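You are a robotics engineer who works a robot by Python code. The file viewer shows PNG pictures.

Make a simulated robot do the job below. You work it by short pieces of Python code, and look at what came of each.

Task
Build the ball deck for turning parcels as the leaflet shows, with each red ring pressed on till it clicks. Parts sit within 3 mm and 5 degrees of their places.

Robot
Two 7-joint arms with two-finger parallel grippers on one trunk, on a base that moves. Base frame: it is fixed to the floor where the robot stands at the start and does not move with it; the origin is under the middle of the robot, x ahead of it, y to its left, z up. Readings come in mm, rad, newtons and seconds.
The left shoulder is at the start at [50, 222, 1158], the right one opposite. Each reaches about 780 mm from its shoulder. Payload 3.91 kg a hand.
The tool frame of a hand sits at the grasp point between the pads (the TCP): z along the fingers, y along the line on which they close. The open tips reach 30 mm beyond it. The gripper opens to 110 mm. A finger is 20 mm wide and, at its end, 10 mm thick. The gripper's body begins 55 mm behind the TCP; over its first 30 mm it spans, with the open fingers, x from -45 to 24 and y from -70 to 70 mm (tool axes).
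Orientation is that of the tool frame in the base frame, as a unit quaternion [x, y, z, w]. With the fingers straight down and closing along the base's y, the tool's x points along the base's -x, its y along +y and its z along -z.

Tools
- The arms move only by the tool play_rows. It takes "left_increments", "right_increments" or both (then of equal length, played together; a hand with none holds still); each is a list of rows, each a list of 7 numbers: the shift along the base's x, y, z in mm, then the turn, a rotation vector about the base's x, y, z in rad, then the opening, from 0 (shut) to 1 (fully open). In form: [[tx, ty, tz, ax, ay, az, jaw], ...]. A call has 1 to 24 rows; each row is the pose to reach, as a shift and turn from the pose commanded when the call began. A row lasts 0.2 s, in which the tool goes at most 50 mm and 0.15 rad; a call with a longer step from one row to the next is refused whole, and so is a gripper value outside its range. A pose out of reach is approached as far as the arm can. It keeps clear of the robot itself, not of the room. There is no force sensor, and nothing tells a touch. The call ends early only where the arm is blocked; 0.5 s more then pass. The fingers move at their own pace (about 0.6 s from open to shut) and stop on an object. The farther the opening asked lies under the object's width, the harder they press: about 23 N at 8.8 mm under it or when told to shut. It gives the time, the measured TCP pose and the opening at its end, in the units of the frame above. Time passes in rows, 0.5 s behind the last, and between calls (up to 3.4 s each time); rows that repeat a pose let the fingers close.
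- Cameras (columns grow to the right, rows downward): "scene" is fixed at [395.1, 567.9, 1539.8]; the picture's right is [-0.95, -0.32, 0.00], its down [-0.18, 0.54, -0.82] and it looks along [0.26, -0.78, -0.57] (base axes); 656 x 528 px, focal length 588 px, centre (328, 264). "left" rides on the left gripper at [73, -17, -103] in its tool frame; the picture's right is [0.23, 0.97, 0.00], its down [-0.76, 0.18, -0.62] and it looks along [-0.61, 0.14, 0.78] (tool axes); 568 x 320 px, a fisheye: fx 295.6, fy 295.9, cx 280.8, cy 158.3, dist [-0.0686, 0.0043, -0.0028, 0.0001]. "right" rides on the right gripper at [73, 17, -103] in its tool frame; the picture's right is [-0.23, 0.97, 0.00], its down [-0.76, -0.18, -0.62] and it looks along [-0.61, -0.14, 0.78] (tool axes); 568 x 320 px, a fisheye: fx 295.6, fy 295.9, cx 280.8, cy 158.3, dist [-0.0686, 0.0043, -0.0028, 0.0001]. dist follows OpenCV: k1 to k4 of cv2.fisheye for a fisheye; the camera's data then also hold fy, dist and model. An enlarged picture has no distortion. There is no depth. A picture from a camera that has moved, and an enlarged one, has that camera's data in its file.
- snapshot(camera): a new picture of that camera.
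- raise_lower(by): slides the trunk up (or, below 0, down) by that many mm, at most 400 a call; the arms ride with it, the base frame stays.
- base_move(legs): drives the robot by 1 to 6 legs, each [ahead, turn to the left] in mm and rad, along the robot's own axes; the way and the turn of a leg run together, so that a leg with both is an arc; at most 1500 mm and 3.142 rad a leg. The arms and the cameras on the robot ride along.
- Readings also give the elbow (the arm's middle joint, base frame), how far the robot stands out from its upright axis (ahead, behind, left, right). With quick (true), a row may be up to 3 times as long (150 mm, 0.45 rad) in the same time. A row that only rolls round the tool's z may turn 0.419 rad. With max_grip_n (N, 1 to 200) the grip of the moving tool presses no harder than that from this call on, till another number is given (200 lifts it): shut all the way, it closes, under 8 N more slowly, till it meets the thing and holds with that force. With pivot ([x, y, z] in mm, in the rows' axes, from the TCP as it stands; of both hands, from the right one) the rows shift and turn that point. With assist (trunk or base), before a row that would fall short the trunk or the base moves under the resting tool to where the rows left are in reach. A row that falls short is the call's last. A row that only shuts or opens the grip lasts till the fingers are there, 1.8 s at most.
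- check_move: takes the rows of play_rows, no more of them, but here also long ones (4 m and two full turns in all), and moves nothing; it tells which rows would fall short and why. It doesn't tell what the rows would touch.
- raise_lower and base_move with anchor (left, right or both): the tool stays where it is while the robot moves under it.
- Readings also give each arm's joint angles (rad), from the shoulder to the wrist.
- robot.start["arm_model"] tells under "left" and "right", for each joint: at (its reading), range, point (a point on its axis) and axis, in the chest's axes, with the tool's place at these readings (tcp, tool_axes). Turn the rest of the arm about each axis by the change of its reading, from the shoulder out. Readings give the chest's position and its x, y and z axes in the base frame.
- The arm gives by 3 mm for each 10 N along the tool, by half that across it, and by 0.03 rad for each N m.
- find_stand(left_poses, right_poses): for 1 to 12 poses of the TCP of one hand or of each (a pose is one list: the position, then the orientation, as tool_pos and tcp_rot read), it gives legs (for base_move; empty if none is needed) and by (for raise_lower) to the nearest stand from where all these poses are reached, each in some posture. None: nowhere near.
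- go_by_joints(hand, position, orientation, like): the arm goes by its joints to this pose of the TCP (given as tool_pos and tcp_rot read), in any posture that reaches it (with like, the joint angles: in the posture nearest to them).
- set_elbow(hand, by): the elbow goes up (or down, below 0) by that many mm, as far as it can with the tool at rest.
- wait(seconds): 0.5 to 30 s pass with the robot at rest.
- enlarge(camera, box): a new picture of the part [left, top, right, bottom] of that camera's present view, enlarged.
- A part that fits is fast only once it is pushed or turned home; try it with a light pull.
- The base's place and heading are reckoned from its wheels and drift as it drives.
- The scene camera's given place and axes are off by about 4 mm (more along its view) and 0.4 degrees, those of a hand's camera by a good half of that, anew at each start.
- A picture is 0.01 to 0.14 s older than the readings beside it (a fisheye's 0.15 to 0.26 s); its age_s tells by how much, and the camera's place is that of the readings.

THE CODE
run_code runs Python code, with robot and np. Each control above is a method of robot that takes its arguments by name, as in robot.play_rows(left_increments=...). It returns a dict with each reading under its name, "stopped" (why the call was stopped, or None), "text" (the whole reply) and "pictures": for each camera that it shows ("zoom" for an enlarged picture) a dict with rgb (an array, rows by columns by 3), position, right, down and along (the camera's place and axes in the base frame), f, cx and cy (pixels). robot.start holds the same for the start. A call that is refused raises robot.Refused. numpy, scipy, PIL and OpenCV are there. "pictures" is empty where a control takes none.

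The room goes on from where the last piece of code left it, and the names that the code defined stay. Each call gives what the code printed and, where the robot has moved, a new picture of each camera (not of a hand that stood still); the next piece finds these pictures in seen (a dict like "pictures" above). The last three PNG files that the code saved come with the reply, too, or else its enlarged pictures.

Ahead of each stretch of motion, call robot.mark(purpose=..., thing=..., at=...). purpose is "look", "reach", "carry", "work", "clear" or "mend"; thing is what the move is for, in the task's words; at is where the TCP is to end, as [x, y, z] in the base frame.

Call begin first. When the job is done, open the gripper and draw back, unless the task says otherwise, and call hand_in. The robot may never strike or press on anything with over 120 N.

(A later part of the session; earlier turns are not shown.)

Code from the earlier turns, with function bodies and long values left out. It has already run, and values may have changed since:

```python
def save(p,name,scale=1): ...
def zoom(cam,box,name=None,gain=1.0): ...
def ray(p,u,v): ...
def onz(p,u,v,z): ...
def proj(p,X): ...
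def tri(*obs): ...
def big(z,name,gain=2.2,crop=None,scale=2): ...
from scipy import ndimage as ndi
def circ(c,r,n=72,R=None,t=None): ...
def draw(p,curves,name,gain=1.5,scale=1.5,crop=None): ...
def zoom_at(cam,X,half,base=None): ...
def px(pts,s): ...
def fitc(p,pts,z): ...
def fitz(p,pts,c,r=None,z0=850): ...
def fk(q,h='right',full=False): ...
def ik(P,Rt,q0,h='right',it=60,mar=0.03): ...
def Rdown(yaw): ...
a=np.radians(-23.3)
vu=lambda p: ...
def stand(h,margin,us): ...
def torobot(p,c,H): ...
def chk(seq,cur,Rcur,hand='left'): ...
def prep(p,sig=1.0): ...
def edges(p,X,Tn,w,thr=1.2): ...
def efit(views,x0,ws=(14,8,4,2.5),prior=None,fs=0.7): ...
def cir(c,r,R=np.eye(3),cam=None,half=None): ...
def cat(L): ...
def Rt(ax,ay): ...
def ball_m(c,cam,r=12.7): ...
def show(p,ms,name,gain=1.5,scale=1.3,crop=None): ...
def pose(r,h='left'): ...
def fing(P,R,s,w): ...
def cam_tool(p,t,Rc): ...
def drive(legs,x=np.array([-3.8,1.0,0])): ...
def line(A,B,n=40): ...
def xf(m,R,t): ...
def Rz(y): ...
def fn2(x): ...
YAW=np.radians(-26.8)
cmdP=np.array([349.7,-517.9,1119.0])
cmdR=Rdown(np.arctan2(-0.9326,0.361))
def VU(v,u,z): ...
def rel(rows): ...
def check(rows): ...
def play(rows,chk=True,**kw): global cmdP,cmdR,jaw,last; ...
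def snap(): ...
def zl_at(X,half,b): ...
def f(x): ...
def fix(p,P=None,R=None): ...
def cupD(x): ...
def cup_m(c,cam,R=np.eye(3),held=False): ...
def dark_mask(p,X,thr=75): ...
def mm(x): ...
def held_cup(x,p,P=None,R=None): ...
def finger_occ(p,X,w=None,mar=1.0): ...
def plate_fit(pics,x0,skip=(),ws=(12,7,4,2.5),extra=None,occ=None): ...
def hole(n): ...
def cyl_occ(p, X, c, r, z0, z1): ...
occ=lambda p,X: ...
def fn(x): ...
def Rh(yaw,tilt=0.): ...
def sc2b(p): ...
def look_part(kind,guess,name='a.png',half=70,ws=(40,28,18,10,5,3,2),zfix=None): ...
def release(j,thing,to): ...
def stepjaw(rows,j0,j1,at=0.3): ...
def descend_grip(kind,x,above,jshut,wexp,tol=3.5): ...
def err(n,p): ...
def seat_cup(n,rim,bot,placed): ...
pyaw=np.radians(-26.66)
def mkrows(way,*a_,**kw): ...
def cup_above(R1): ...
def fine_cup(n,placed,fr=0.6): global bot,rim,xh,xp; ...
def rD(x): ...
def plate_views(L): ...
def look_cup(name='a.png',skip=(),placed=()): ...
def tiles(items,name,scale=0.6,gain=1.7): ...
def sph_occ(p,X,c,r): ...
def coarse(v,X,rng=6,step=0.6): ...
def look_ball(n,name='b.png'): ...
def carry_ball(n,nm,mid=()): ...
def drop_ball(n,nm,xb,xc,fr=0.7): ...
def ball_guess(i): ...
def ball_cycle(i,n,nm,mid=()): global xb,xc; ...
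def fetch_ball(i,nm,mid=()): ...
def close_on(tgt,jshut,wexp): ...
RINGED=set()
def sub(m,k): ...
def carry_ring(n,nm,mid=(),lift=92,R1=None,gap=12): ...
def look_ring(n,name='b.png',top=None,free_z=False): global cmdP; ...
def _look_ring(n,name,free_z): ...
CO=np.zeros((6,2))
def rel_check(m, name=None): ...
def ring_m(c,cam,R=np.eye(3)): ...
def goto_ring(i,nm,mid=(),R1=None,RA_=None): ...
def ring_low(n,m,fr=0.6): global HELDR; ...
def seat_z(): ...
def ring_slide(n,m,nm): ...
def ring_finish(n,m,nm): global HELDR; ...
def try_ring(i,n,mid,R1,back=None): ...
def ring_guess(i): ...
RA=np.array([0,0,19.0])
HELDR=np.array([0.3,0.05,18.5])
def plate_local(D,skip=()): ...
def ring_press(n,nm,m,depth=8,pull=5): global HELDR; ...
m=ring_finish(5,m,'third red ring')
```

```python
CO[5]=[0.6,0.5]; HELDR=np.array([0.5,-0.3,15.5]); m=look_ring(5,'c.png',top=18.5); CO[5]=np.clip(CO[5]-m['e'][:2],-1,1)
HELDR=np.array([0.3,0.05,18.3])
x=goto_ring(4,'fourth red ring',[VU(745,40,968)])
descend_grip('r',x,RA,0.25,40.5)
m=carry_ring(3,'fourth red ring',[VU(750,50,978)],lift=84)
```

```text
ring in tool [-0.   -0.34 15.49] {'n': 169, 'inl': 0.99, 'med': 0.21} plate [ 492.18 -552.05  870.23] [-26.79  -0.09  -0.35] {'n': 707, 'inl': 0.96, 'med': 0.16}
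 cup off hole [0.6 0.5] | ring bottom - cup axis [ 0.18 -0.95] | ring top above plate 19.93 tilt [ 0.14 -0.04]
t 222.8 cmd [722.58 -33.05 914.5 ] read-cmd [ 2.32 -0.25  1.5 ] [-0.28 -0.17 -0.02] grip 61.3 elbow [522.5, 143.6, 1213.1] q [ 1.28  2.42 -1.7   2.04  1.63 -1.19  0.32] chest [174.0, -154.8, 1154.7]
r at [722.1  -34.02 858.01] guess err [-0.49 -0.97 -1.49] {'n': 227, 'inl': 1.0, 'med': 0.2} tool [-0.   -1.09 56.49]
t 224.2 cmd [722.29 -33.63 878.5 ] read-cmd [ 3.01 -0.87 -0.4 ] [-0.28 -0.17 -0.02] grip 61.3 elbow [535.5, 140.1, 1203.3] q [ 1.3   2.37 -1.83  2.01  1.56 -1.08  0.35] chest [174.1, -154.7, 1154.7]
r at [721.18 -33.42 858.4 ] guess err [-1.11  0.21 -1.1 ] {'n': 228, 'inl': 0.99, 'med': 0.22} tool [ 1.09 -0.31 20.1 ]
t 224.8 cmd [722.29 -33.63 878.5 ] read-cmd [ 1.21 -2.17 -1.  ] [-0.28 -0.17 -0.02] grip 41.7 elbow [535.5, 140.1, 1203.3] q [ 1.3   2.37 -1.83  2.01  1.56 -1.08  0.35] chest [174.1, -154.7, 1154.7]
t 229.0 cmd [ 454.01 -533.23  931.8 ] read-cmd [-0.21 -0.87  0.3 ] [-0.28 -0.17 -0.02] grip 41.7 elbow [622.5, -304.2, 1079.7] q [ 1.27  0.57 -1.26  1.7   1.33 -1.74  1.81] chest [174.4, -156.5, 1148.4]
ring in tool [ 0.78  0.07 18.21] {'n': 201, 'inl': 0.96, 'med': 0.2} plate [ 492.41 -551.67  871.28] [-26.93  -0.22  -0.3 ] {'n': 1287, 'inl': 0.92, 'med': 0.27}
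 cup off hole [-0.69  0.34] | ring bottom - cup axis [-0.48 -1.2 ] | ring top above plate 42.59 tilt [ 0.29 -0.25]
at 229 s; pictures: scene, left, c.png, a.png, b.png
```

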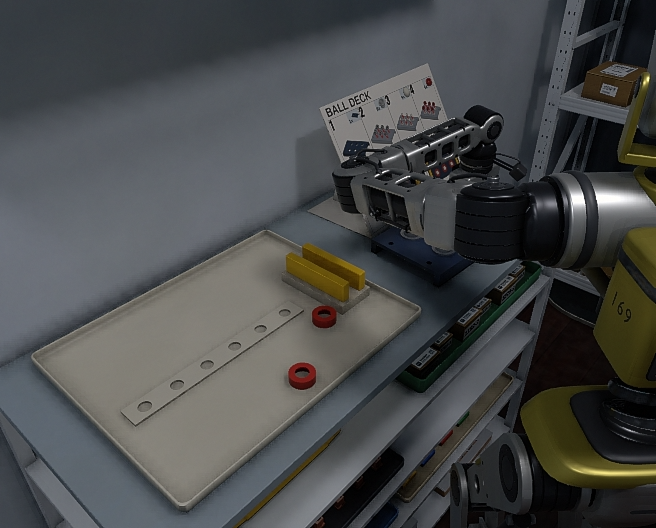

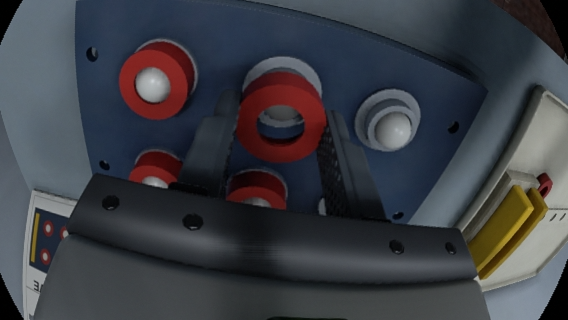

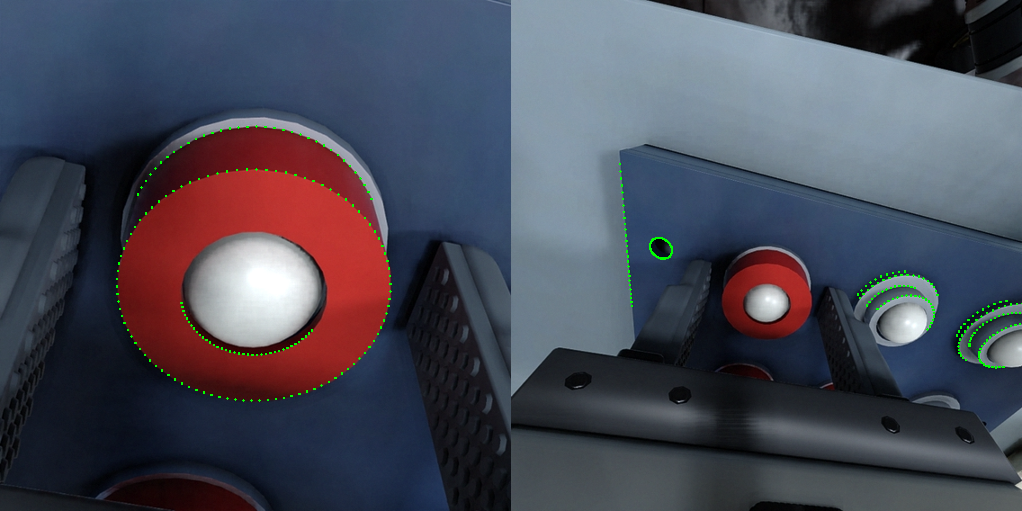

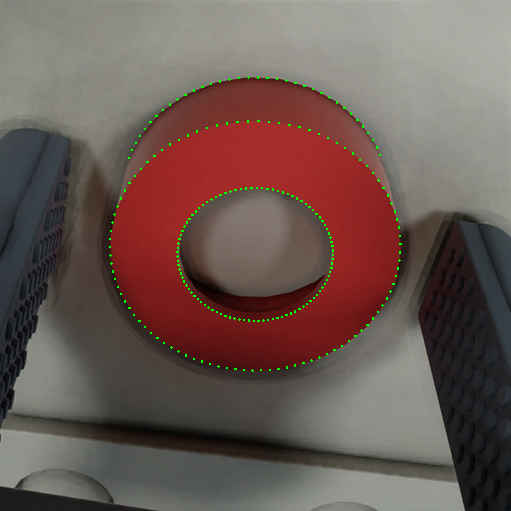

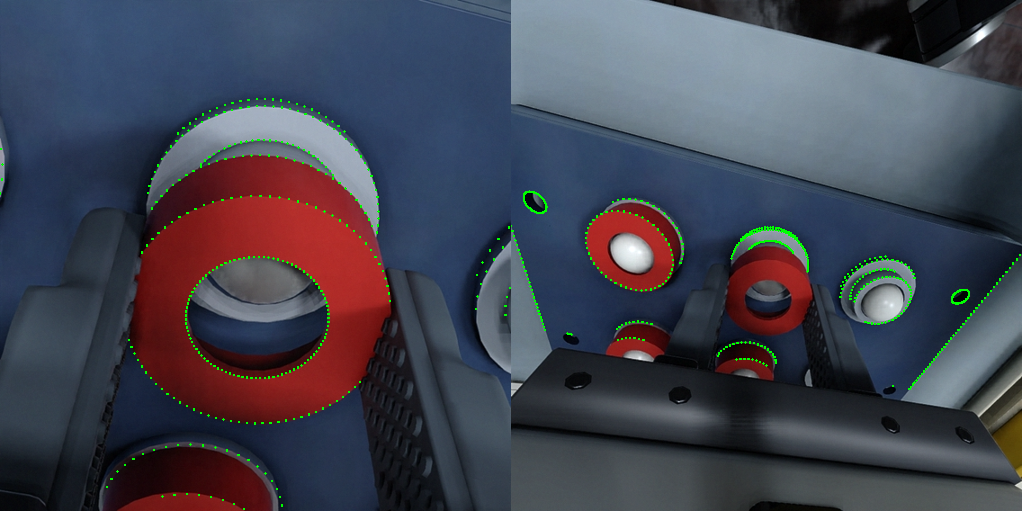

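```python
m=ring_low(3,m,0.65); m=ring_slide(3,m,'fourth red ring')
if m['top']<22.5: m,b0,b1=ring_press(3,'fourth red ring',m,8,5.5)
```

```text
t 230.0 cmd [ 454.64 -532.68  922.82] read-cmd [ 0.36 -0.02 -1.52] [-0.28 -0.17 -0.02] grip 41.7 elbow [624.8, -304.1, 1072.5] q [ 1.25  0.57 -1.27  1.7   1.32 -1.72  1.8 ] chest [174.4, -156.4, 1148.4]
ring in tool [ 0.83  0.09 18.1 ] {'n': 202, 'inl': 0.98, 'med': 0.22} plate [ 491.26 -551.75  871.6 ] [-26.91  -0.29  -0.3 ] {'n': 1122, 'inl': 0.93, 'med': 0.24}
 cup off hole [-0.65  0.32] | ring bottom - cup axis [0.67 0.21] | ring top above plate 33.42 tilt [ 0.33 -0.26]
t 231.2 cmd [ 454.09 -532.58  908.71] read-cmd [ 1.51 -0.42  0.79] [-0.28 -0.17 -0.02] grip 41.7 elbow [625.1, -299.8, 1067.4] q [ 1.23  0.57 -1.28  1.7   1.3  -1.7   1.8 ] chest [174.3, -156.1, 1148.5]
ring in tool [ 0.82  0.05 18.17] {'n': 150, 'inl': 0.99, 'med': 0.23} plate [ 491.34 -551.7   872.66] [-26.94  -0.31  -0.31] {'n': 767, 'inl': 0.95, 'med': 0.24}
 cup off hole [-0.65  0.32] | ring bottom - cup axis [ 0.02 -0.08] | ring top above plate 21.00 tilt [ 0.3  -0.22]
 flange band: from r=22.60 to 24.35, width 1.75 mm
t 232.2 cmd [ 454.1  -532.52  901.71] read-cmd [ 1.4  -0.48  7.59] [-0.39 -0.14 -0.16] grip 41.6 elbow [621.9, -301.5, 1068.9] q [ 1.23  0.57 -1.28  1.69  1.29 -1.7   1.8 ] chest [173.3, -153.7, 1150.1]
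ring in tool [ 0.85  0.08 18.05] {'n': 136, 'inl': 0.98, 'med': 0.23} plate [ 491.15 -551.38  872.11] [-26.97  -0.22  -0.2 ] {'n': 757, 'inl': 0.95, 'med': 0.24}
 cup off hole [-0.65  0.32] | ring bottom - cup axis [ 0.25 -0.2 ] | ring top above plate 20.06 tilt [ 0.24 -0.26]
 flange band: from r=22.60 to 24.15, width 1.55 mm
t 233.5 cmd [ 454.1  -532.52  915.05] read-cmd [ 1.   -0.48 -0.25] [-0.22  0.05 -0.16] grip 41.5 elbow [627.2, -301.5, 1073.5] q [ 1.25  0.57 -1.3   1.69  1.31 -1.69  1.8 ] chest [174.2, -156.0, 1150.6]
ring in tool [ 0.82  0.05 17.88] {'n': 154, 'inl': 0.99, 'med': 0.23} plate [ 491.22 -551.37  871.84] [-26.93  -0.3   -0.31] {'n': 804, 'inl': 0.95, 'med': 0.24}
 cup off hole [-0.65  0.32] | ring bottom - cup axis [ 0.23 -0.23] | ring top above plate 22.94 tilt [ 0.43 -0.38]
 flange band: from r=22.60 to 24.15, width 1.55 mm
at 234 s; pictures: scene, left, b.png
```

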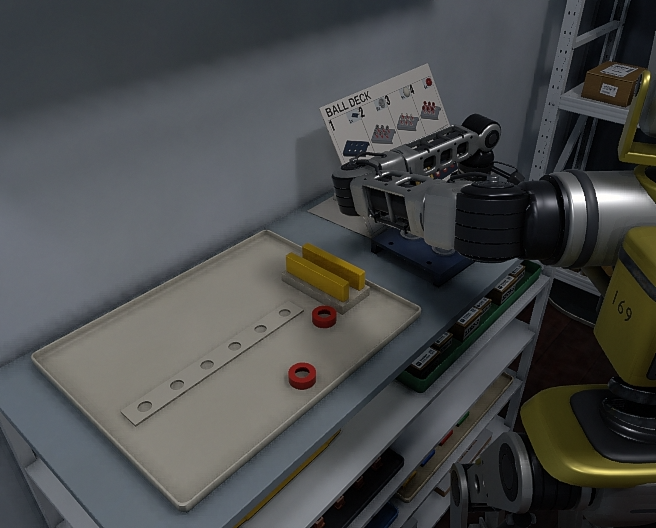

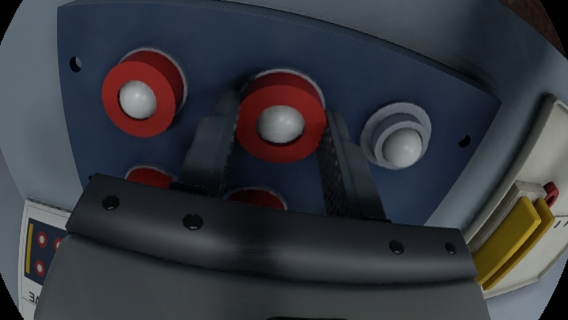

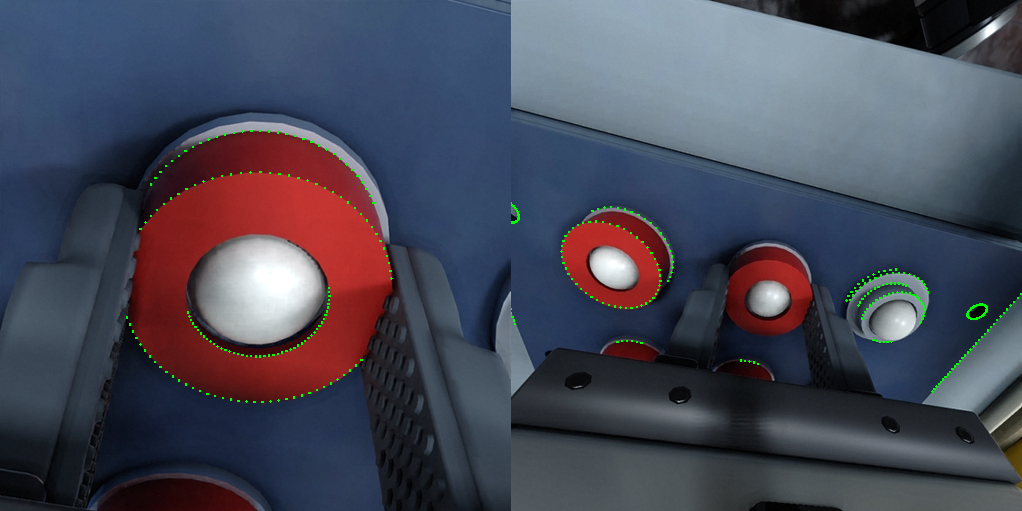

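```python
def ring_finish(n,m,nm):
    global HELDR
    HELDR=m['tool']
    robot.mark(purpose='work',thing='set the unit with the '+nm+' back in its hole',at=[*map(float,cmdP[:2]),float(seat_z())])
    play(mkrows([np.r_[cmdP[:2],seat_z()+0.2]],vmax=6,acc=5,soft=4),chk=False)
    release(0.56,nm,cmdP)
    HELDR=HELDR-[0,0,1.0]
    m=look_ring(n,'c.png',top=20.3); rel_check(m); RINGED.add(n)
    if m['ok']: CO[n]=np.clip(CO[n]-m['e'][:2],-1,1)
    return m
m=ring_finish(3,m,'fourth red ring')
R1=Rh(YAW,np.radians(-8)); RA8=np.array([0,0,-10.8])-30*R1[:,2]; HELDR=R1.T@(-RA8); print(HELDR)
print(try_ring(3,1,[VU(725,10,968)],R1))
x=goto_ring(3,'fifth red ring',[VU(725,10,968)],R1,RA8)
descend_grip('r',x,RA8,0.25,40.5)
m=carry_ring(1,'fifth red ring',[VU(725,10,978)],lift=88)
```

```text
t 234.4 cmd [ 454.1  -532.52  909.58] read-cmd [ 0.8  -0.28  0.12] [-0.36 -0.03 -0.16] grip 41.5 elbow [625.8, -298.8, 1071.7] q [ 1.24  0.57 -1.3   1.7   1.3  -1.68  1.8 ] chest [174.2, -155.9, 1150.6]
t 234.9 cmd [ 454.1  -532.52  909.58] read-cmd [ 1.2  -1.98 -2.18] [-0.36 -0.03 -0.16] grip 61.6 elbow [625.8, -298.8, 1071.7] q [ 1.24  0.57 -1.3   1.7   1.3  -1.68  1.8 ] chest [174.2, -155.9, 1150.6]
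ring in tool [ 0.8   0.13 17.18] {'n': 155, 'inl': 0.98, 'med': 0.24} plate [ 491.38 -551.11  871.46] [-26.93  -0.21  -0.33] {'n': 694, 'inl': 0.96, 'med': 0.22}
 cup off hole [-0.65  0.32] | ring bottom - cup axis [ 0.24 -0.47] | ring top above plate 20.12 tilt [ 0.28 -0.18]
 flange band: from r=22.60 to 24.15, width 1.55 mm
[ 1.5  -0.   19.31]
every row is in reach
t 239.1 cmd [646.41 -58.59 914.41] read-cmd [ 1.69 -0.41 -0.01] [ 0.02  0.25 -0.32] grip 61.6 elbow [523.2, 136.4, 1232.3] q [ 1.18  2.44 -1.67  2.28  1.65 -1.22  0.52] chest [174.2, -155.9, 1151.1]
r at [643.2  -57.51 859.07] guess err [ 0.52 -0.81 -0.43] {'n': 224, 'inl': 0.93, 'med': 0.24} tool [-4.39 -0.49 55.27]
t 240.4 cmd [646.72 -59.07 878.41] read-cmd [-0.42 -1.33  0.09] [ 0.02  0.25 -0.32] grip 61.6 elbow [537.7, 133.4, 1219.5] q [ 1.2   2.37 -1.8   2.25  1.56 -1.13  0.56] chest [174.2, -155.9, 1150.6]
r at [643.34 -57.46 858.76] guess err [ 0.35 -0.28 -0.74] {'n': 227, 'inl': 0.95, 'med': 0.26} tool [ 0.97 -0.09 19.98]
t 241.0 cmd [646.72 -59.07 878.41] read-cmd [-0.52 -1.53 -0.11] [ 0.02  0.25 -0.32] grip 39.8 elbow [537.7, 133.4, 1219.5] q [ 1.2   2.37 -1.81  2.25  1.56 -1.13  0.56] chest [174.3, -155.9, 1150.6]
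t 244.8 cmd [ 491.14 -467.91  932.41] read-cmd [-0.84 -1.29 -0.21] [-0.    0.14 -0.21] grip 39.8 elbow [662.4, -241.3, 1072.4] q [ 1.18  0.82 -1.17  1.88  1.49 -1.73  1.74] chest [173.6, -155.4, 1149.0]
ring in tool [ 0.93  0.1  19.  ] {'n': 194, 'inl': 0.98, 'med': 0.21} plate [ 492.75 -551.2   870.97] [-26.54  -0.17  -0.6 ] {'n': 959, 'inl': 0.88, 'med': 0.27}
 cup off hole [ 1.1  -0.56] | ring bottom - cup axis [-0.97 -0.48] | ring top above plate 43.05 tilt [0.39 0.15]
at 245 s; pictures: scene, left, c.png, a.png, b.png
```

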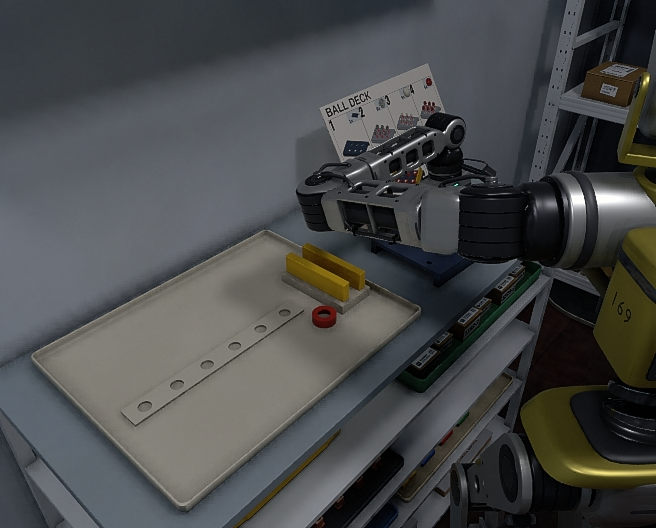

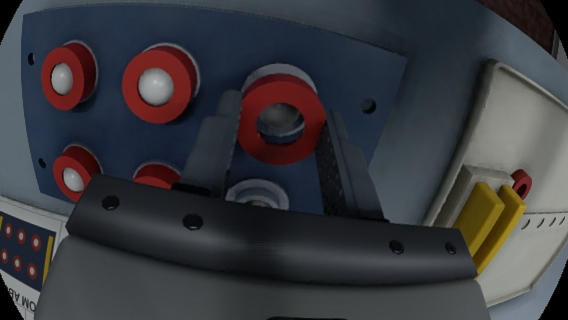

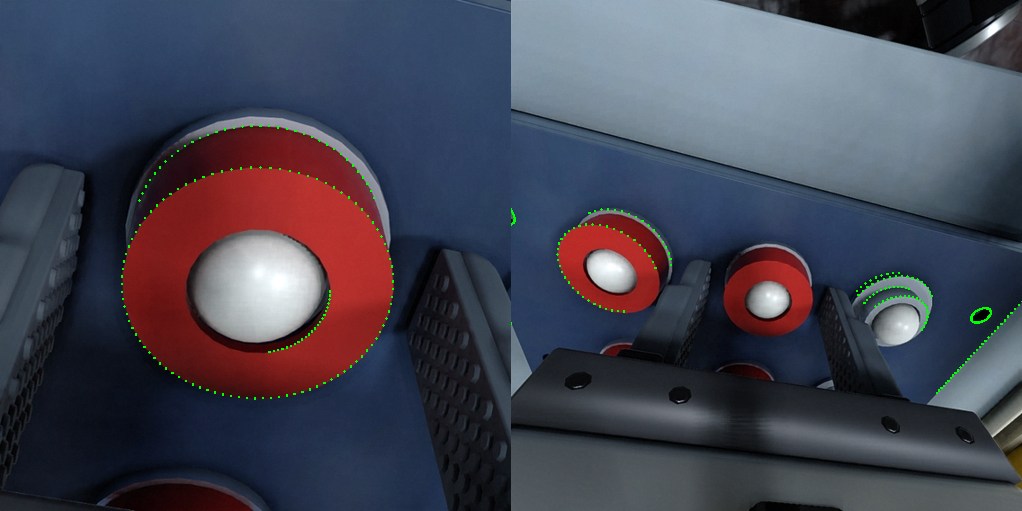

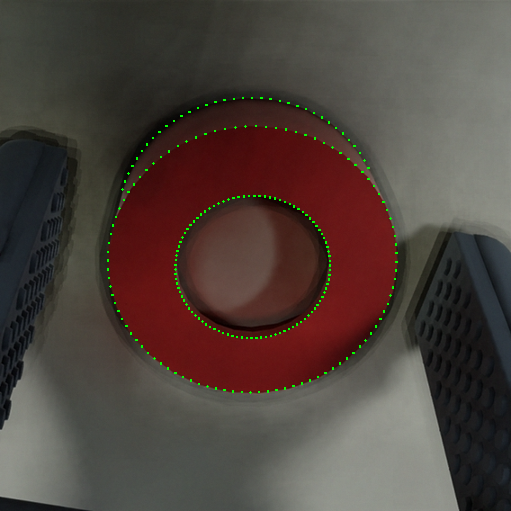

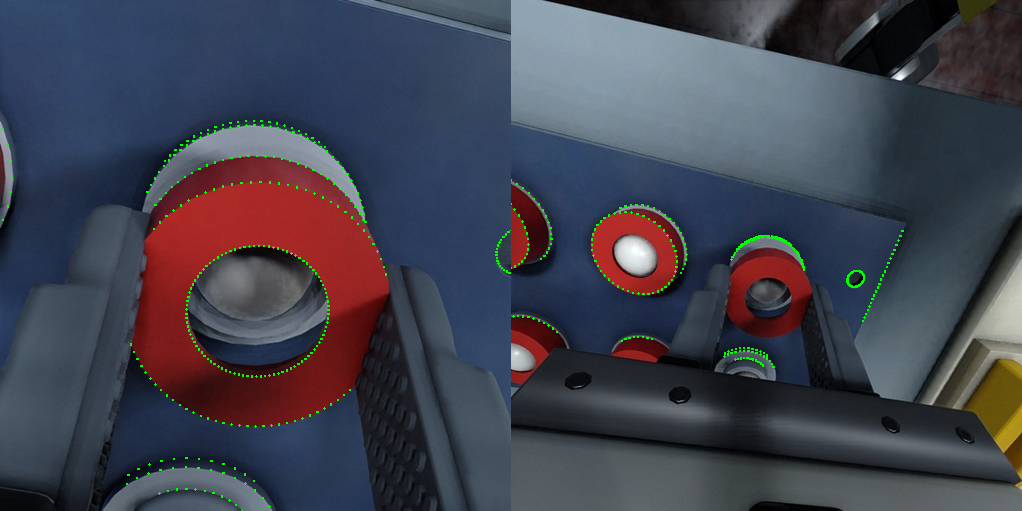

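```python
m=ring_low(1,m,0.5); m=ring_slide(1,m,'fifth red ring')
if m['top']<22.5: m,b0,b1=ring_press(1,'fifth red ring',m,8,6)
```

```text
t 245.8 cmd [ 491.69 -467.91  923.2 ] read-cmd [ 1.51 -0.59 -0.5 ] [-0.    0.14 -0.21] grip 39.8 elbow [662.6, -235.2, 1070.8] q [ 1.16  0.82 -1.18  1.87  1.47 -1.71  1.73] chest [173.5, -155.4, 1148.9]
ring in tool [ 0.97  0.11 18.94] {'n': 194, 'inl': 0.97, 'med': 0.2} plate [ 490.76 -552.63  872.1 ] [-26.62  -0.26  -0.31] {'n': 793, 'inl': 0.88, 'med': 0.3}
 cup off hole [ 1.17 -0.37] | ring bottom - cup axis [0.27 1.62] | ring top above plate 32.88 tilt [ 0.21 -0.13]
t 247.2 cmd [ 490.91 -468.98  909.18] read-cmd [ 1.59 -0.12  0.42] [-0.03  0.03 -0.21] grip 39.8 elbow [661.6, -236.0, 1062.7] q [ 1.14  0.82 -1.19  1.86  1.44 -1.68  1.72] chest [173.4, -154.9, 1149.1]
ring in tool [ 1.01  0.13 18.92] {'n': 143, 'inl': 0.97, 'med': 0.23} plate [ 490.38 -551.86  875.17] [-26.79  -0.67  -0.37] {'n': 422, 'inl': 0.95, 'med': 0.2}
 cup off hole [ 1.17 -0.37] | ring bottom - cup axis [ 0.45 -0.34] | ring top above plate 19.23 tilt [ 0.24 -0.28]
 flange band: from r=22.55 to 24.10, width 1.55 mm
t 248.3 cmd [ 490.73 -468.63  902.18] read-cmd [-0.13 -0.67  7.12] [-0.14  0.05 -0.2 ] grip 38.9 elbow [661.2, -235.3, 1064.4] q [ 1.13  0.82 -1.19  1.86  1.44 -1.68  1.72] chest [173.3, -154.7, 1148.3]
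ring in tool [ 1.42  0.17 17.6 ] {'n': 138, 'inl': 0.97, 'med': 0.21} plate [ 489.41 -551.86  875.37] [-26.86  -0.55  -0.35] {'n': 422, 'inl': 0.93, 'med': 0.19}
 cup off hole [ 1.17 -0.37] | ring bottom - cup axis [0.67 0.32] | ring top above plate 18.71 tilt [ 0.2  -0.18]
 flange band: from r=22.50 to 24.05, width 1.55 mm
t 249.4 cmd [ 490.73 -468.63  914.73] read-cmd [ 0.47 -0.67 -1.03] [-0.01  0.14 -0.32] grip 38.9 elbow [663.1, -235.3, 1065.6] q [ 1.14  0.82 -1.18  1.87  1.45 -1.7   1.72] chest [173.6, -155.6, 1148.3]
ring in tool [ 1.42  0.13 17.59] {'n': 140, 'inl': 0.96, 'med': 0.21} plate [ 490.95 -552.19  874.43] [-26.76  -0.67  -0.37] {'n': 424, 'inl': 0.94, 'med': 0.19}
 cup off hole [ 1.17 -0.37] | ring bottom - cup axis [-0.69 -0.04] | ring top above plate 20.90 tilt [ 0.26 -0.32]
 flange band: from r=22.50 to 24.05, width 1.55 mm
at 249 s; pictures: scene, left, b.png
```

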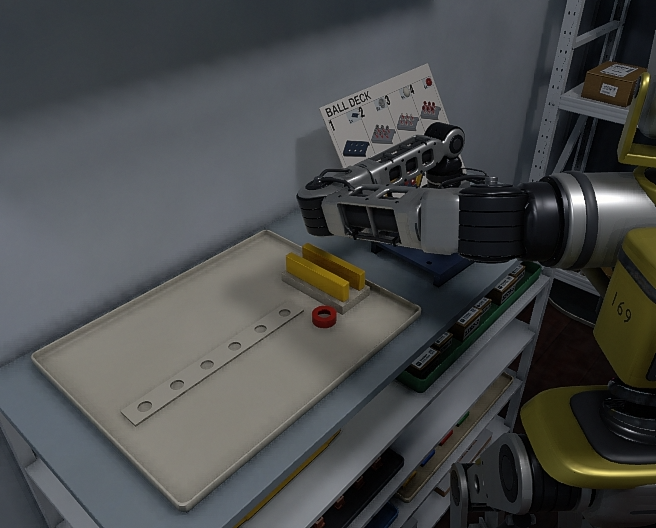

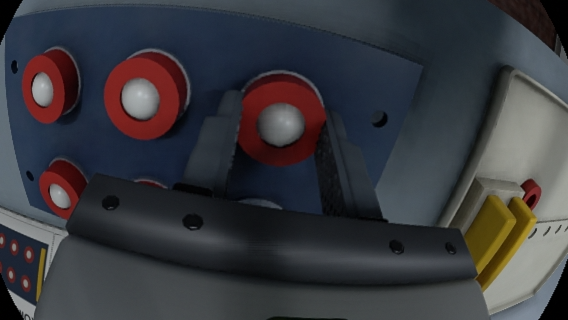

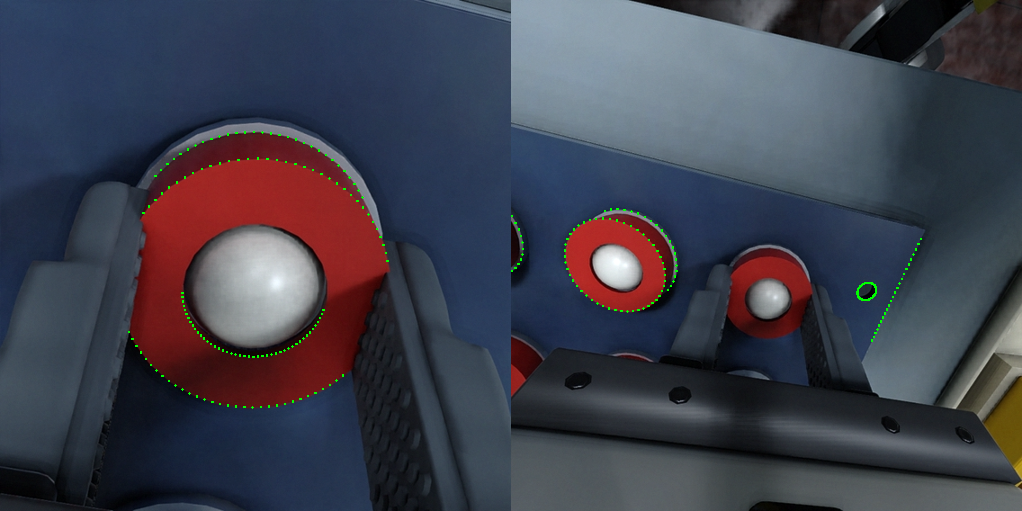

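```python
m=ring_finish(1,m,'fifth red ring')
R1=Rh(a+np.radians(-62)); HELDR=np.array([0.3,0.05,18.5])
print(try_ring(2,0,[VU(680,-80,972)],R1))
x=goto_ring(2,'sixth red ring',[VU(680,-80,972)],R1)
vrail2=fix(zoom('left',[60,0,500,200])); big(vrail2,'b.png',1.5,scale=1.4)
```

```text
t 250.3 cmd [ 490.73 -468.63  908.92] read-cmd [ 0.47 -1.17  0.48] [-0.01  0.14 -0.32] grip 38.9 elbow [660.0, -237.1, 1063.4] q [ 1.13  0.82 -1.19  1.87  1.44 -1.68  1.72] chest [173.5, -155.5, 1148.4]
t 250.9 cmd [ 490.73 -468.63  908.92] read-cmd [ 0.67 -1.27 -0.62] [-0.15  0.06 -0.31] grip 61.8 elbow [664.7, -236.0, 1063.3] q [ 1.13  0.82 -1.19  1.87  1.44 -1.68  1.72] chest [173.5, -155.6, 1148.3]
ring in tool [ 1.55  0.25 16.79] {'n': 165, 'inl': 0.99, 'med': 0.24} plate [ 490.99 -552.2   873.57] [-26.72  -0.57  -0.41] {'n': 367, 'inl': 0.92, 'med': 0.2}
 cup off hole [ 1.17 -0.37] | ring bottom - cup axis [-0.7   0.15] | ring top above plate 18.72 tilt [ 0.21 -0.32]
 flange band: from r=22.50 to 24.05, width 1.55 mm
every row is in reach
t 255.2 cmd [ 658.   -207.71  914.5 ] read-cmd [ 0.3  -0.79 -0.4 ] [-0.08  0.08 -0.08] grip 61.8 elbow [629.8, 59.7, 1210.3] q [ 1.    1.99 -1.34  2.29  1.54 -1.19  0.04] chest [174.0, -154.8, 1150.0]
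r at [ 658.21 -208.2   858.96] guess err [ 0.21 -0.49 -0.54] {'n': 226, 'inl': 0.94, 'med': 0.28} tool [-0.51  0.17 55.54]
at 255 s; pictures: scene, left, c.png, a.png, b.png
```

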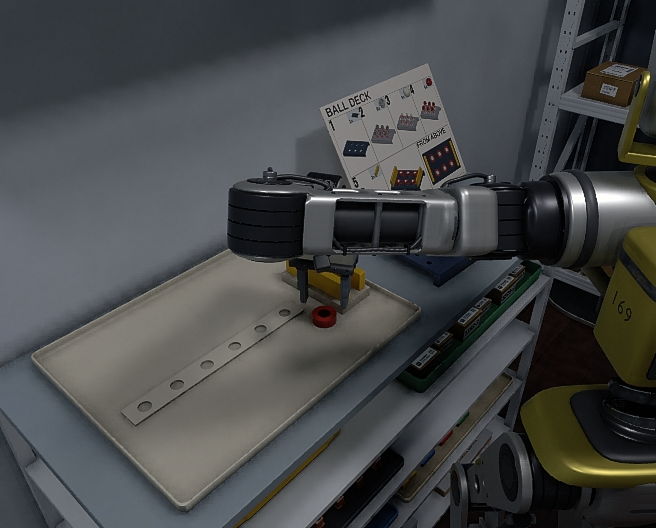

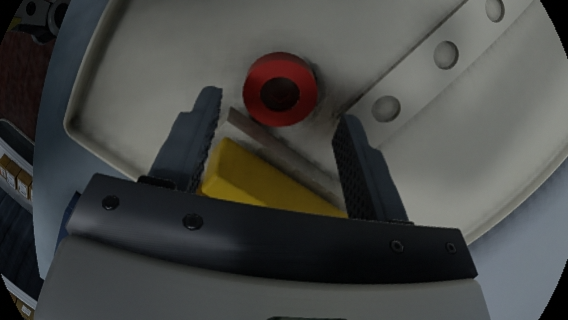

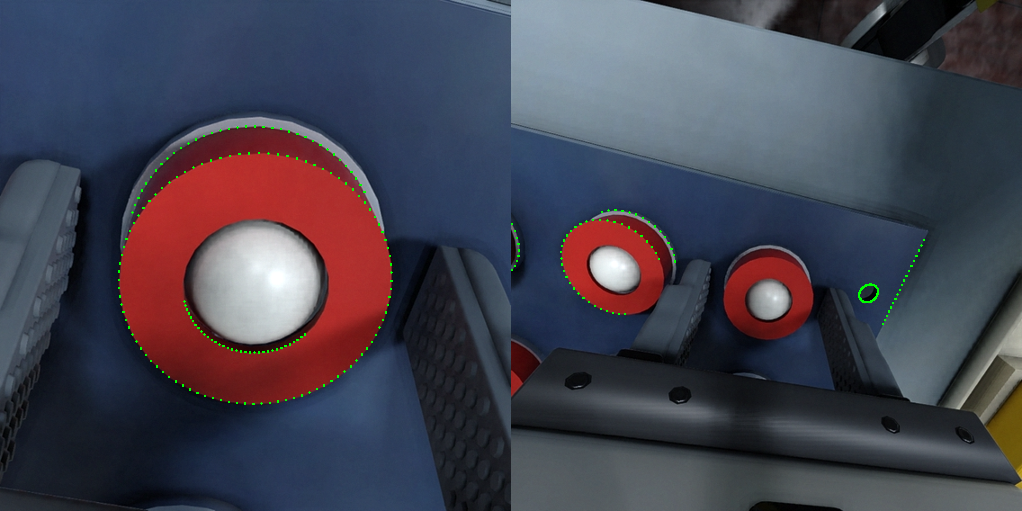

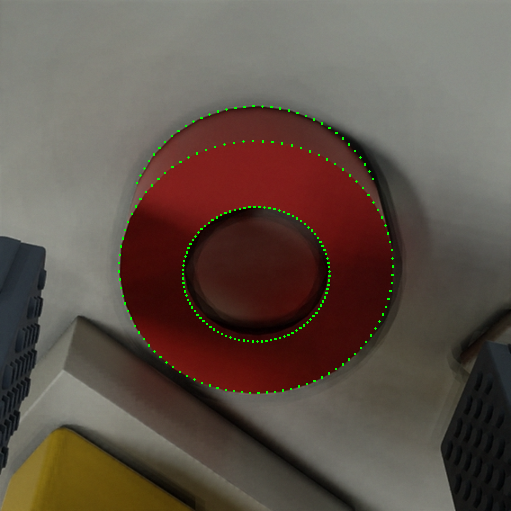

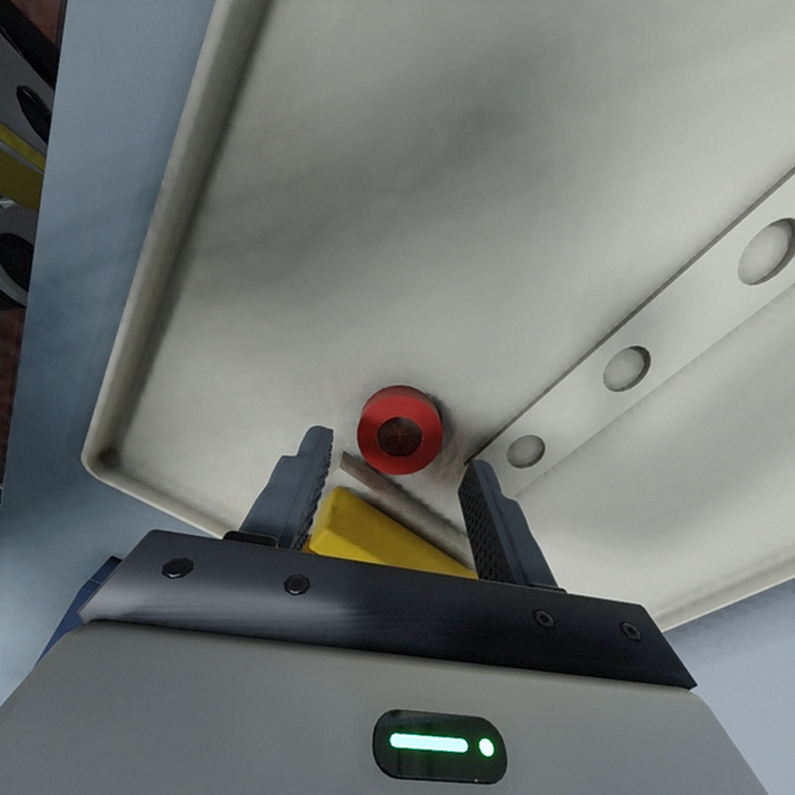

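```python
k2=1/1.4
for nm,(u,v),z in [('holder top corner',(339,467),861.5),('holder bottom corner',(344,451),843.5),('rail bottom corner',(337,487),861.5),('strip corner',(464,463),848)]:
    print(nm,(cmdR.T@(onz(vrail2,u*k2,v*k2,z)-np.r_[x[:2],878.5])))
```

```text
holder top corner [-23.17 -28.8   17.  ]
holder bottom corner [-22.98 -28.42  35.  ]
rail bottom corner [-36.8  -28.42  17.  ]
strip corner [-12.39  42.27  30.5 ]
at 255 s; pictures: none, as the robot has not moved
```

```python
descend_grip('r',x,np.array([0,0,19.6]),0.25,40.5)
HELDR=np.array([0.3,0.05,19.0])
m=carry_ring(0,'sixth red ring',[VU(700,-80,982)],lift=100,R1=Rh(YAW))
```

```text
t 256.6 cmd [ 658.13 -208.01  879.1 ] read-cmd [-0.03 -1.89 -0.8 ] [-0.08  0.08 -0.08] grip 61.8 elbow [639.5, 46.2, 1202.9] q [ 0.94  1.93 -1.43  2.26  1.44 -1.09  0.09] chest [174.0, -154.8, 1150.0]
r at [ 658.72 -207.9   859.56] guess err [0.6  0.1  0.06] {'n': 224, 'inl': 0.95, 'med': 0.28} tool [ 0.05  0.6  19.54]
t 257.2 cmd [ 658.13 -208.01  879.1 ] read-cmd [ 0.07 -0.59  0.  ] [-0.08  0.08 -0.08] grip 41.6 elbow [639.5, 46.2, 1202.9] q [ 0.94  1.93 -1.43  2.26  1.45 -1.09  0.08] chest [174.0, -154.8, 1150.0]
t 261.7 cmd [ 562.73 -503.9   932.5 ] read-cmd [ 1.57 -0.1  -1.1 ] [ 0.08 -0.14 -0.38] grip 41.6 elbow [661.5, -236.9, 1073.2] q [ 1.15  0.81 -1.09  1.69  1.3  -1.76  1.52] chest [174.3, -156.4, 1154.5]
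ring in tool [-0.12  0.11 18.43] {'n': 200, 'inl': 0.96, 'med': 0.22} plate [ 489.3  -552.58  873.52] [-26.76  -0.52  -0.06] {'n': 1643, 'inl': 0.89, 'med': 0.33}
 cup off hole [-0.38  1.12] | ring bottom - cup axis [2.33 0.35] | ring top above plate 40.93 tilt [ 0.05 -0.5 ]
at 262 s; pictures: scene, left, a.png, b.png
```

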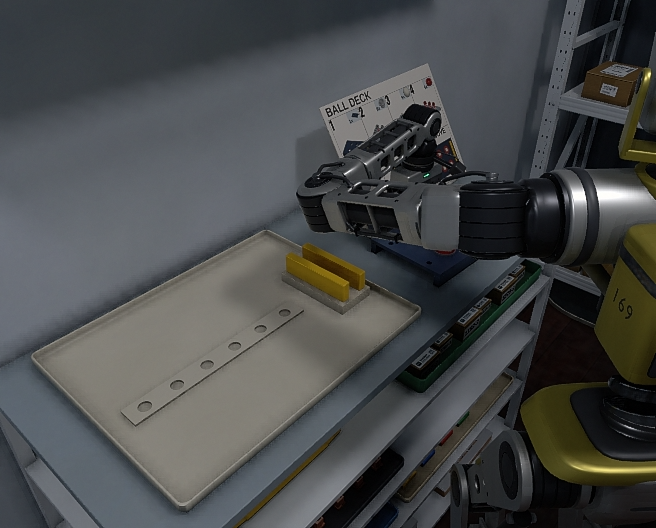

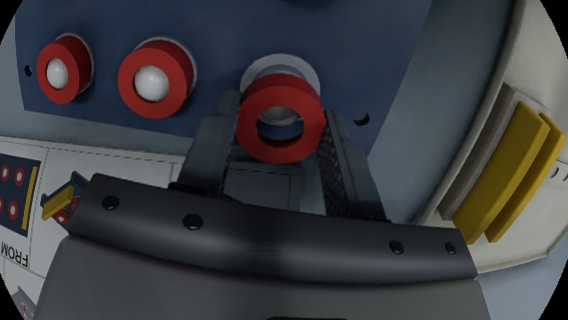

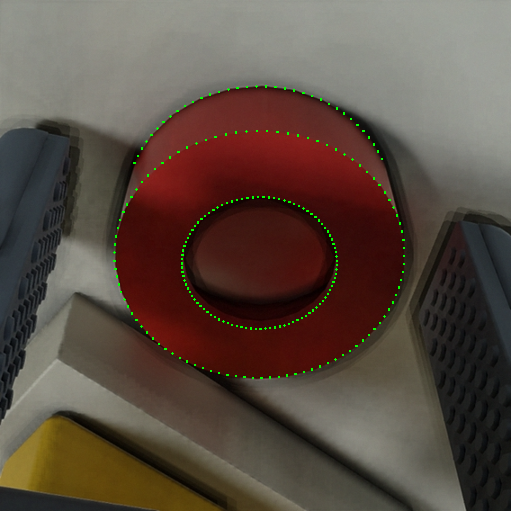

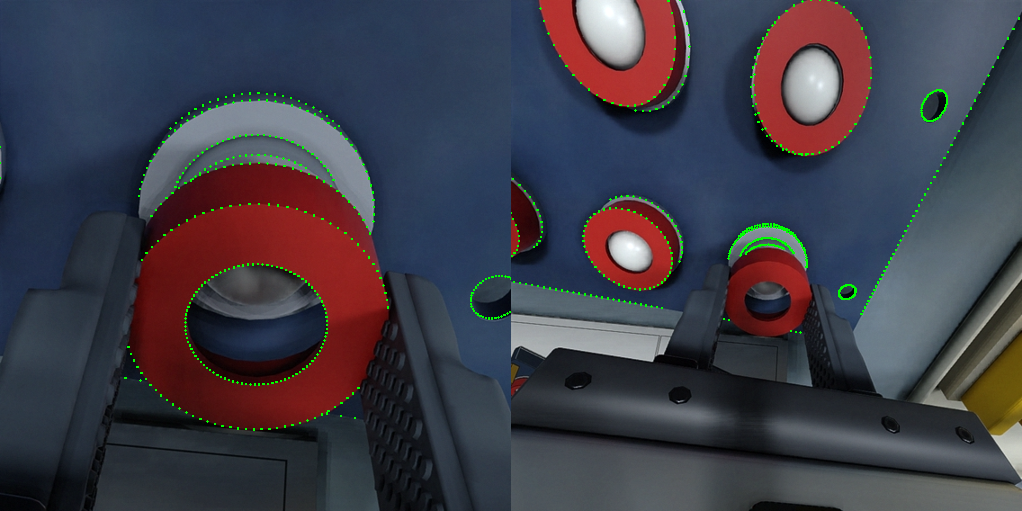

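```python
_cir=cir
def cir(c,r,R=np.eye(3),cam=None,half=None):
    if r==22.25: return _cir(np.array(c)+0.2*R[:,2],22.56,R,cam,half)
    return _cir(c,r,R,cam,half)
HELDR=m['tool']; m=look_ring(0)
m=ring_low(0,m,0.6); m=ring_slide(0,m,'sixth red ring')
if m['top']<22.5: m,b0,b1=ring_press(0,'sixth red ring',m,8,6)
```

```text
ring in tool [-0.14  0.08 18.47] {'n': 198, 'inl': 0.96, 'med': 0.26} plate [ 489.9  -552.75  872.46] [-26.57  -0.3   -0.3 ] {'n': 1761, 'inl': 0.94, 'med': 0.25}
 cup off hole [-0.52  0.93] | ring bottom - cup axis [2.18 0.39] | ring top above plate 41.44 tilt [ 0.18 -0.22]
t 262.7 cmd [ 561.46 -503.52  923.56] read-cmd [-0.26  0.12 -0.16] [ 0.08 -0.14 -0.38] grip 41.6 elbow [663.4, -236.4, 1072.1] q [ 1.16  0.82 -1.14  1.7   1.31 -1.73  1.53] chest [174.0, -154.4, 1151.4]
ring in tool [-0.13  0.08 18.46] {'n': 202, 'inl': 0.98, 'med': 0.24} plate [ 490.28 -553.17  872.8 ] [-26.55  -0.38  -0.21] {'n': 1172, 'inl': 0.92, 'med': 0.24}
 cup off hole [-0.46  0.92] | ring bottom - cup axis [0.22 0.33] | ring top above plate 32.36 tilt [ 0.15 -0.31]
t 264.1 cmd [ 561.18 -503.68  908.97] read-cmd [ 0.92 -1.02  0.83] [-0.14 -0.08 -0.27] grip 41.6 elbow [661.3, -232.6, 1068.2] q [ 1.14  0.81 -1.14  1.69  1.29 -1.7   1.52] chest [174.0, -154.1, 1151.6]
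ring in tool [-0.09  0.09 18.41] {'n': 149, 'inl': 0.99, 'med': 0.25} plate [ 490.71 -552.15  872.91] [-26.58  -0.14  -0.27] {'n': 933, 'inl': 0.92, 'med': 0.23}
 cup off hole [-0.46  0.92] | ring bottom - cup axis [-0.01 -0.96] | ring top above plate 20.23 tilt [0.04 0.01]
 flange band: from r=22.60 to 24.05, width 1.45 mm
t 265.2 cmd [ 561.49 -503.08  901.97] read-cmd [ 0.61 -1.72  7.23] [-0.19 -0.31 -0.16] grip 41.8 elbow [661.3, -232.6, 1068.2] q [ 1.14  0.82 -1.14  1.69  1.28 -1.7   1.52] chest [172.4, -153.8, 1151.7]
ring in tool [-0.09  0.06 18.28] {'n': 125, 'inl': 0.98, 'med': 0.25} plate [ 490.65 -551.25  871.7 ] [-26.72  -0.07  -0.14] {'n': 789, 'inl': 0.96, 'med': 0.22}
 cup off hole [-0.46  0.92] | ring bottom - cup axis [ 0.16 -0.97] | ring top above plate 20.17 tilt [ 0.23 -0.07]
 flange band: from r=22.60 to 24.15, width 1.55 mm
t 266.4 cmd [ 561.49 -503.08  915.78] read-cmd [ 1.71 -1.12 -1.28] [-0.05 -0.22 -0.27] grip 41.7 elbow [663.5, -235.0, 1069.9] q [ 1.14  0.82 -1.14  1.7   1.29 -1.71  1.52] chest [174.2, -156.2, 1150.5]
ring in tool [-0.12  0.09 17.58] {'n': 156, 'inl': 0.98, 'med': 0.22} plate [ 490.47 -552.46  871.01] [-26.56  -0.16  -0.14] {'n': 930, 'inl': 0.93, 'med': 0.23}
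 cup off hole [-0.46  0.92] | ring bottom - cup axis [0.02 0.1 ] | ring top above plate 23.96 tilt [ 0.29 -0.19]
 flange band: from r=22.60 to 24.20, width 1.60 mm
at 266 s; pictures: scene, left, b.png
```

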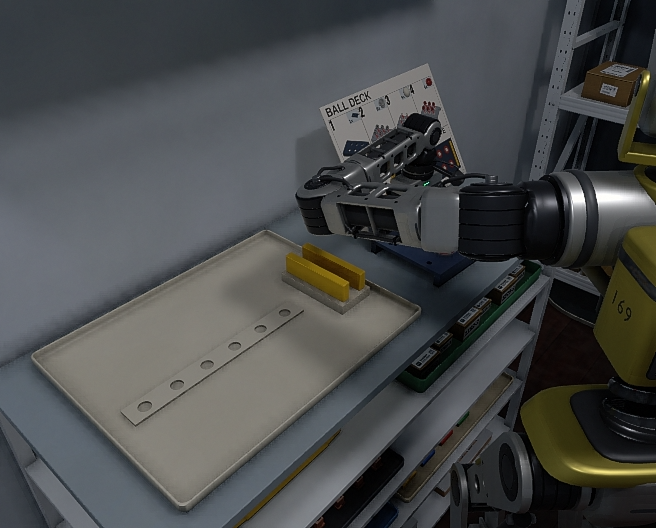

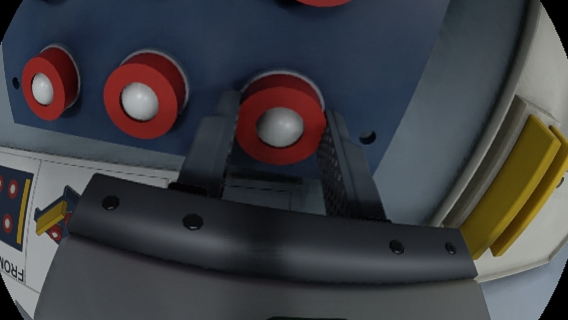

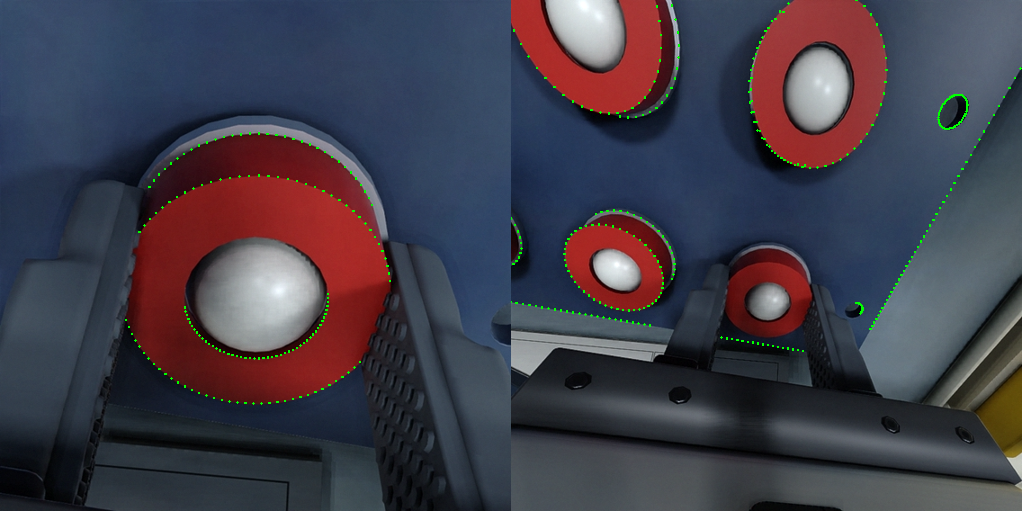

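```python
m=ring_finish(0,m,'sixth red ring'); print(CO)
def box_sil(c,R,h,r,cam,n=30):
    L=[]; q=R.T@(np.array(cam)-c); hi=np.array(h)-r
    for ax in range(3):
        i,j=[k_ for k_ in range(3) if k_!=ax]
        for si in (1,-1):
            for sj in (1,-1):
                vi,vj=si*q[i]>h[i],sj*q[j]>h[j]
                A=np.zeros(3); A[i]=si*hi[i]; A[j]=sj*hi[j]; e=np.eye(3)[ax]
                nrm=np.cross(A-q,e); nrm/=np.linalg.norm(nrm); 
                out=np.zeros(3); out[i if not vi else j]=(si if not vi else sj)
                if nrm@out<0: nrm=-nrm
                m_=line(A+r*nrm-e*hi[ax],A+r*nrm+e*hi[ax],n*2 if ax==0 else n//2)
                L.append((m_[0],m_[1],m_[2]&(vi!=vj)))
    return xf(cat(L),R,c)
sr=zoom('scene',[272,228,382,318])
def yel(p,X,rad=4):
    uv=proj(p,X); im=p['rgb'].astype(float); mk=((im[...,0]-im[...,2])>0.45*im[...,0])&(im[...,1]>0.55*im[...,0])&(im[...,0]>35)
    fr_=ndi.uniform_filter(mk.astype(float),2*rad+1); return ndi.map_coordinates(fr_,[uv[:,1],uv[:,0]],order=1)
def mkr(k_,p,x0):
    def raw(x): return box_sil(np.r_[x[2*k_:2*k_+2],861.5-2.3+x[7]],Rz(x[4]),x[5:8],x[8],p['position'])
    m0=raw(x0); ok=m0[2]&(yel(p,m0[0],6)<0.93)
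    return (p,lambda x:(raw(x)[0],raw(x)[1],ok))
x=np.array([701.2,-283.5,683,-326,a,75,8,20,1.5])
for ws in ((8,5),(4,2.5,2)):
    V=[mkr(0,sr,x),mkr(1,sr,x)]; x,info=efit(V,x,ws=ws)
print(x,np.degrees(x[4]),info); show(sr,[V[0][1](x),V[1][1](x)],'a.png',1.5,1.5); RS=x.copy()
zz=zoom('left',[0,130,110,260]); big(zz,'b.png',1.6,scale=1.4)
```

```text
t 267.2 cmd [ 561.49 -503.08  909.28] read-cmd [ 1.21 -2.32  0.62] [ 0.06 -0.25 -0.38] grip 41.7 elbow [664.3, -234.8, 1067.0] q [ 1.14  0.81 -1.14  1.69  1.29 -1.71  1.52] chest [173.9, -155.8, 1150.6]
t 267.8 cmd [ 561.49 -503.08  909.28] read-cmd [ 2.31 -0.72 -0.68] [-0.03 -0.11  0.2 ] grip 61.5 elbow [662.8, -234.0, 1065.5] q [ 1.13  0.81 -1.14  1.69  1.28 -1.7   1.53] chest [173.9, -155.9, 1150.6]
ring in tool [-0.3   0.15 16.32] {'n': 152, 'inl': 0.99, 'med': 0.2} plate [ 490.4 -551.3  871.6] [-27.12  -0.33  -0.14] {'n': 710, 'inl': 0.94, 'med': 0.24}
 cup off hole [-0.46  0.92] | ring bottom - cup axis [ 0.1  -0.53] | ring top above plate 20.36 tilt [ 0.2  -0.01]
 flange band: from r=22.60 to 24.15, width 1.55 mm
[[-0.36  0.39]
 [ 0.47 -0.22]
 [ 0.69  0.68]
 [-0.41 -0.16]
 [-0.25 -0.11]
 [ 0.78 -0.45]]
[ 703.69 -290.    684.96 -332.71   -0.41   71.44    4.65   16.    -11.38] -23.315029774283417 {'n': 200, 'inl': 0.92, 'med': 0.17}
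at 268 s; pictures: scene, left, c.png, a.png, b.png
```

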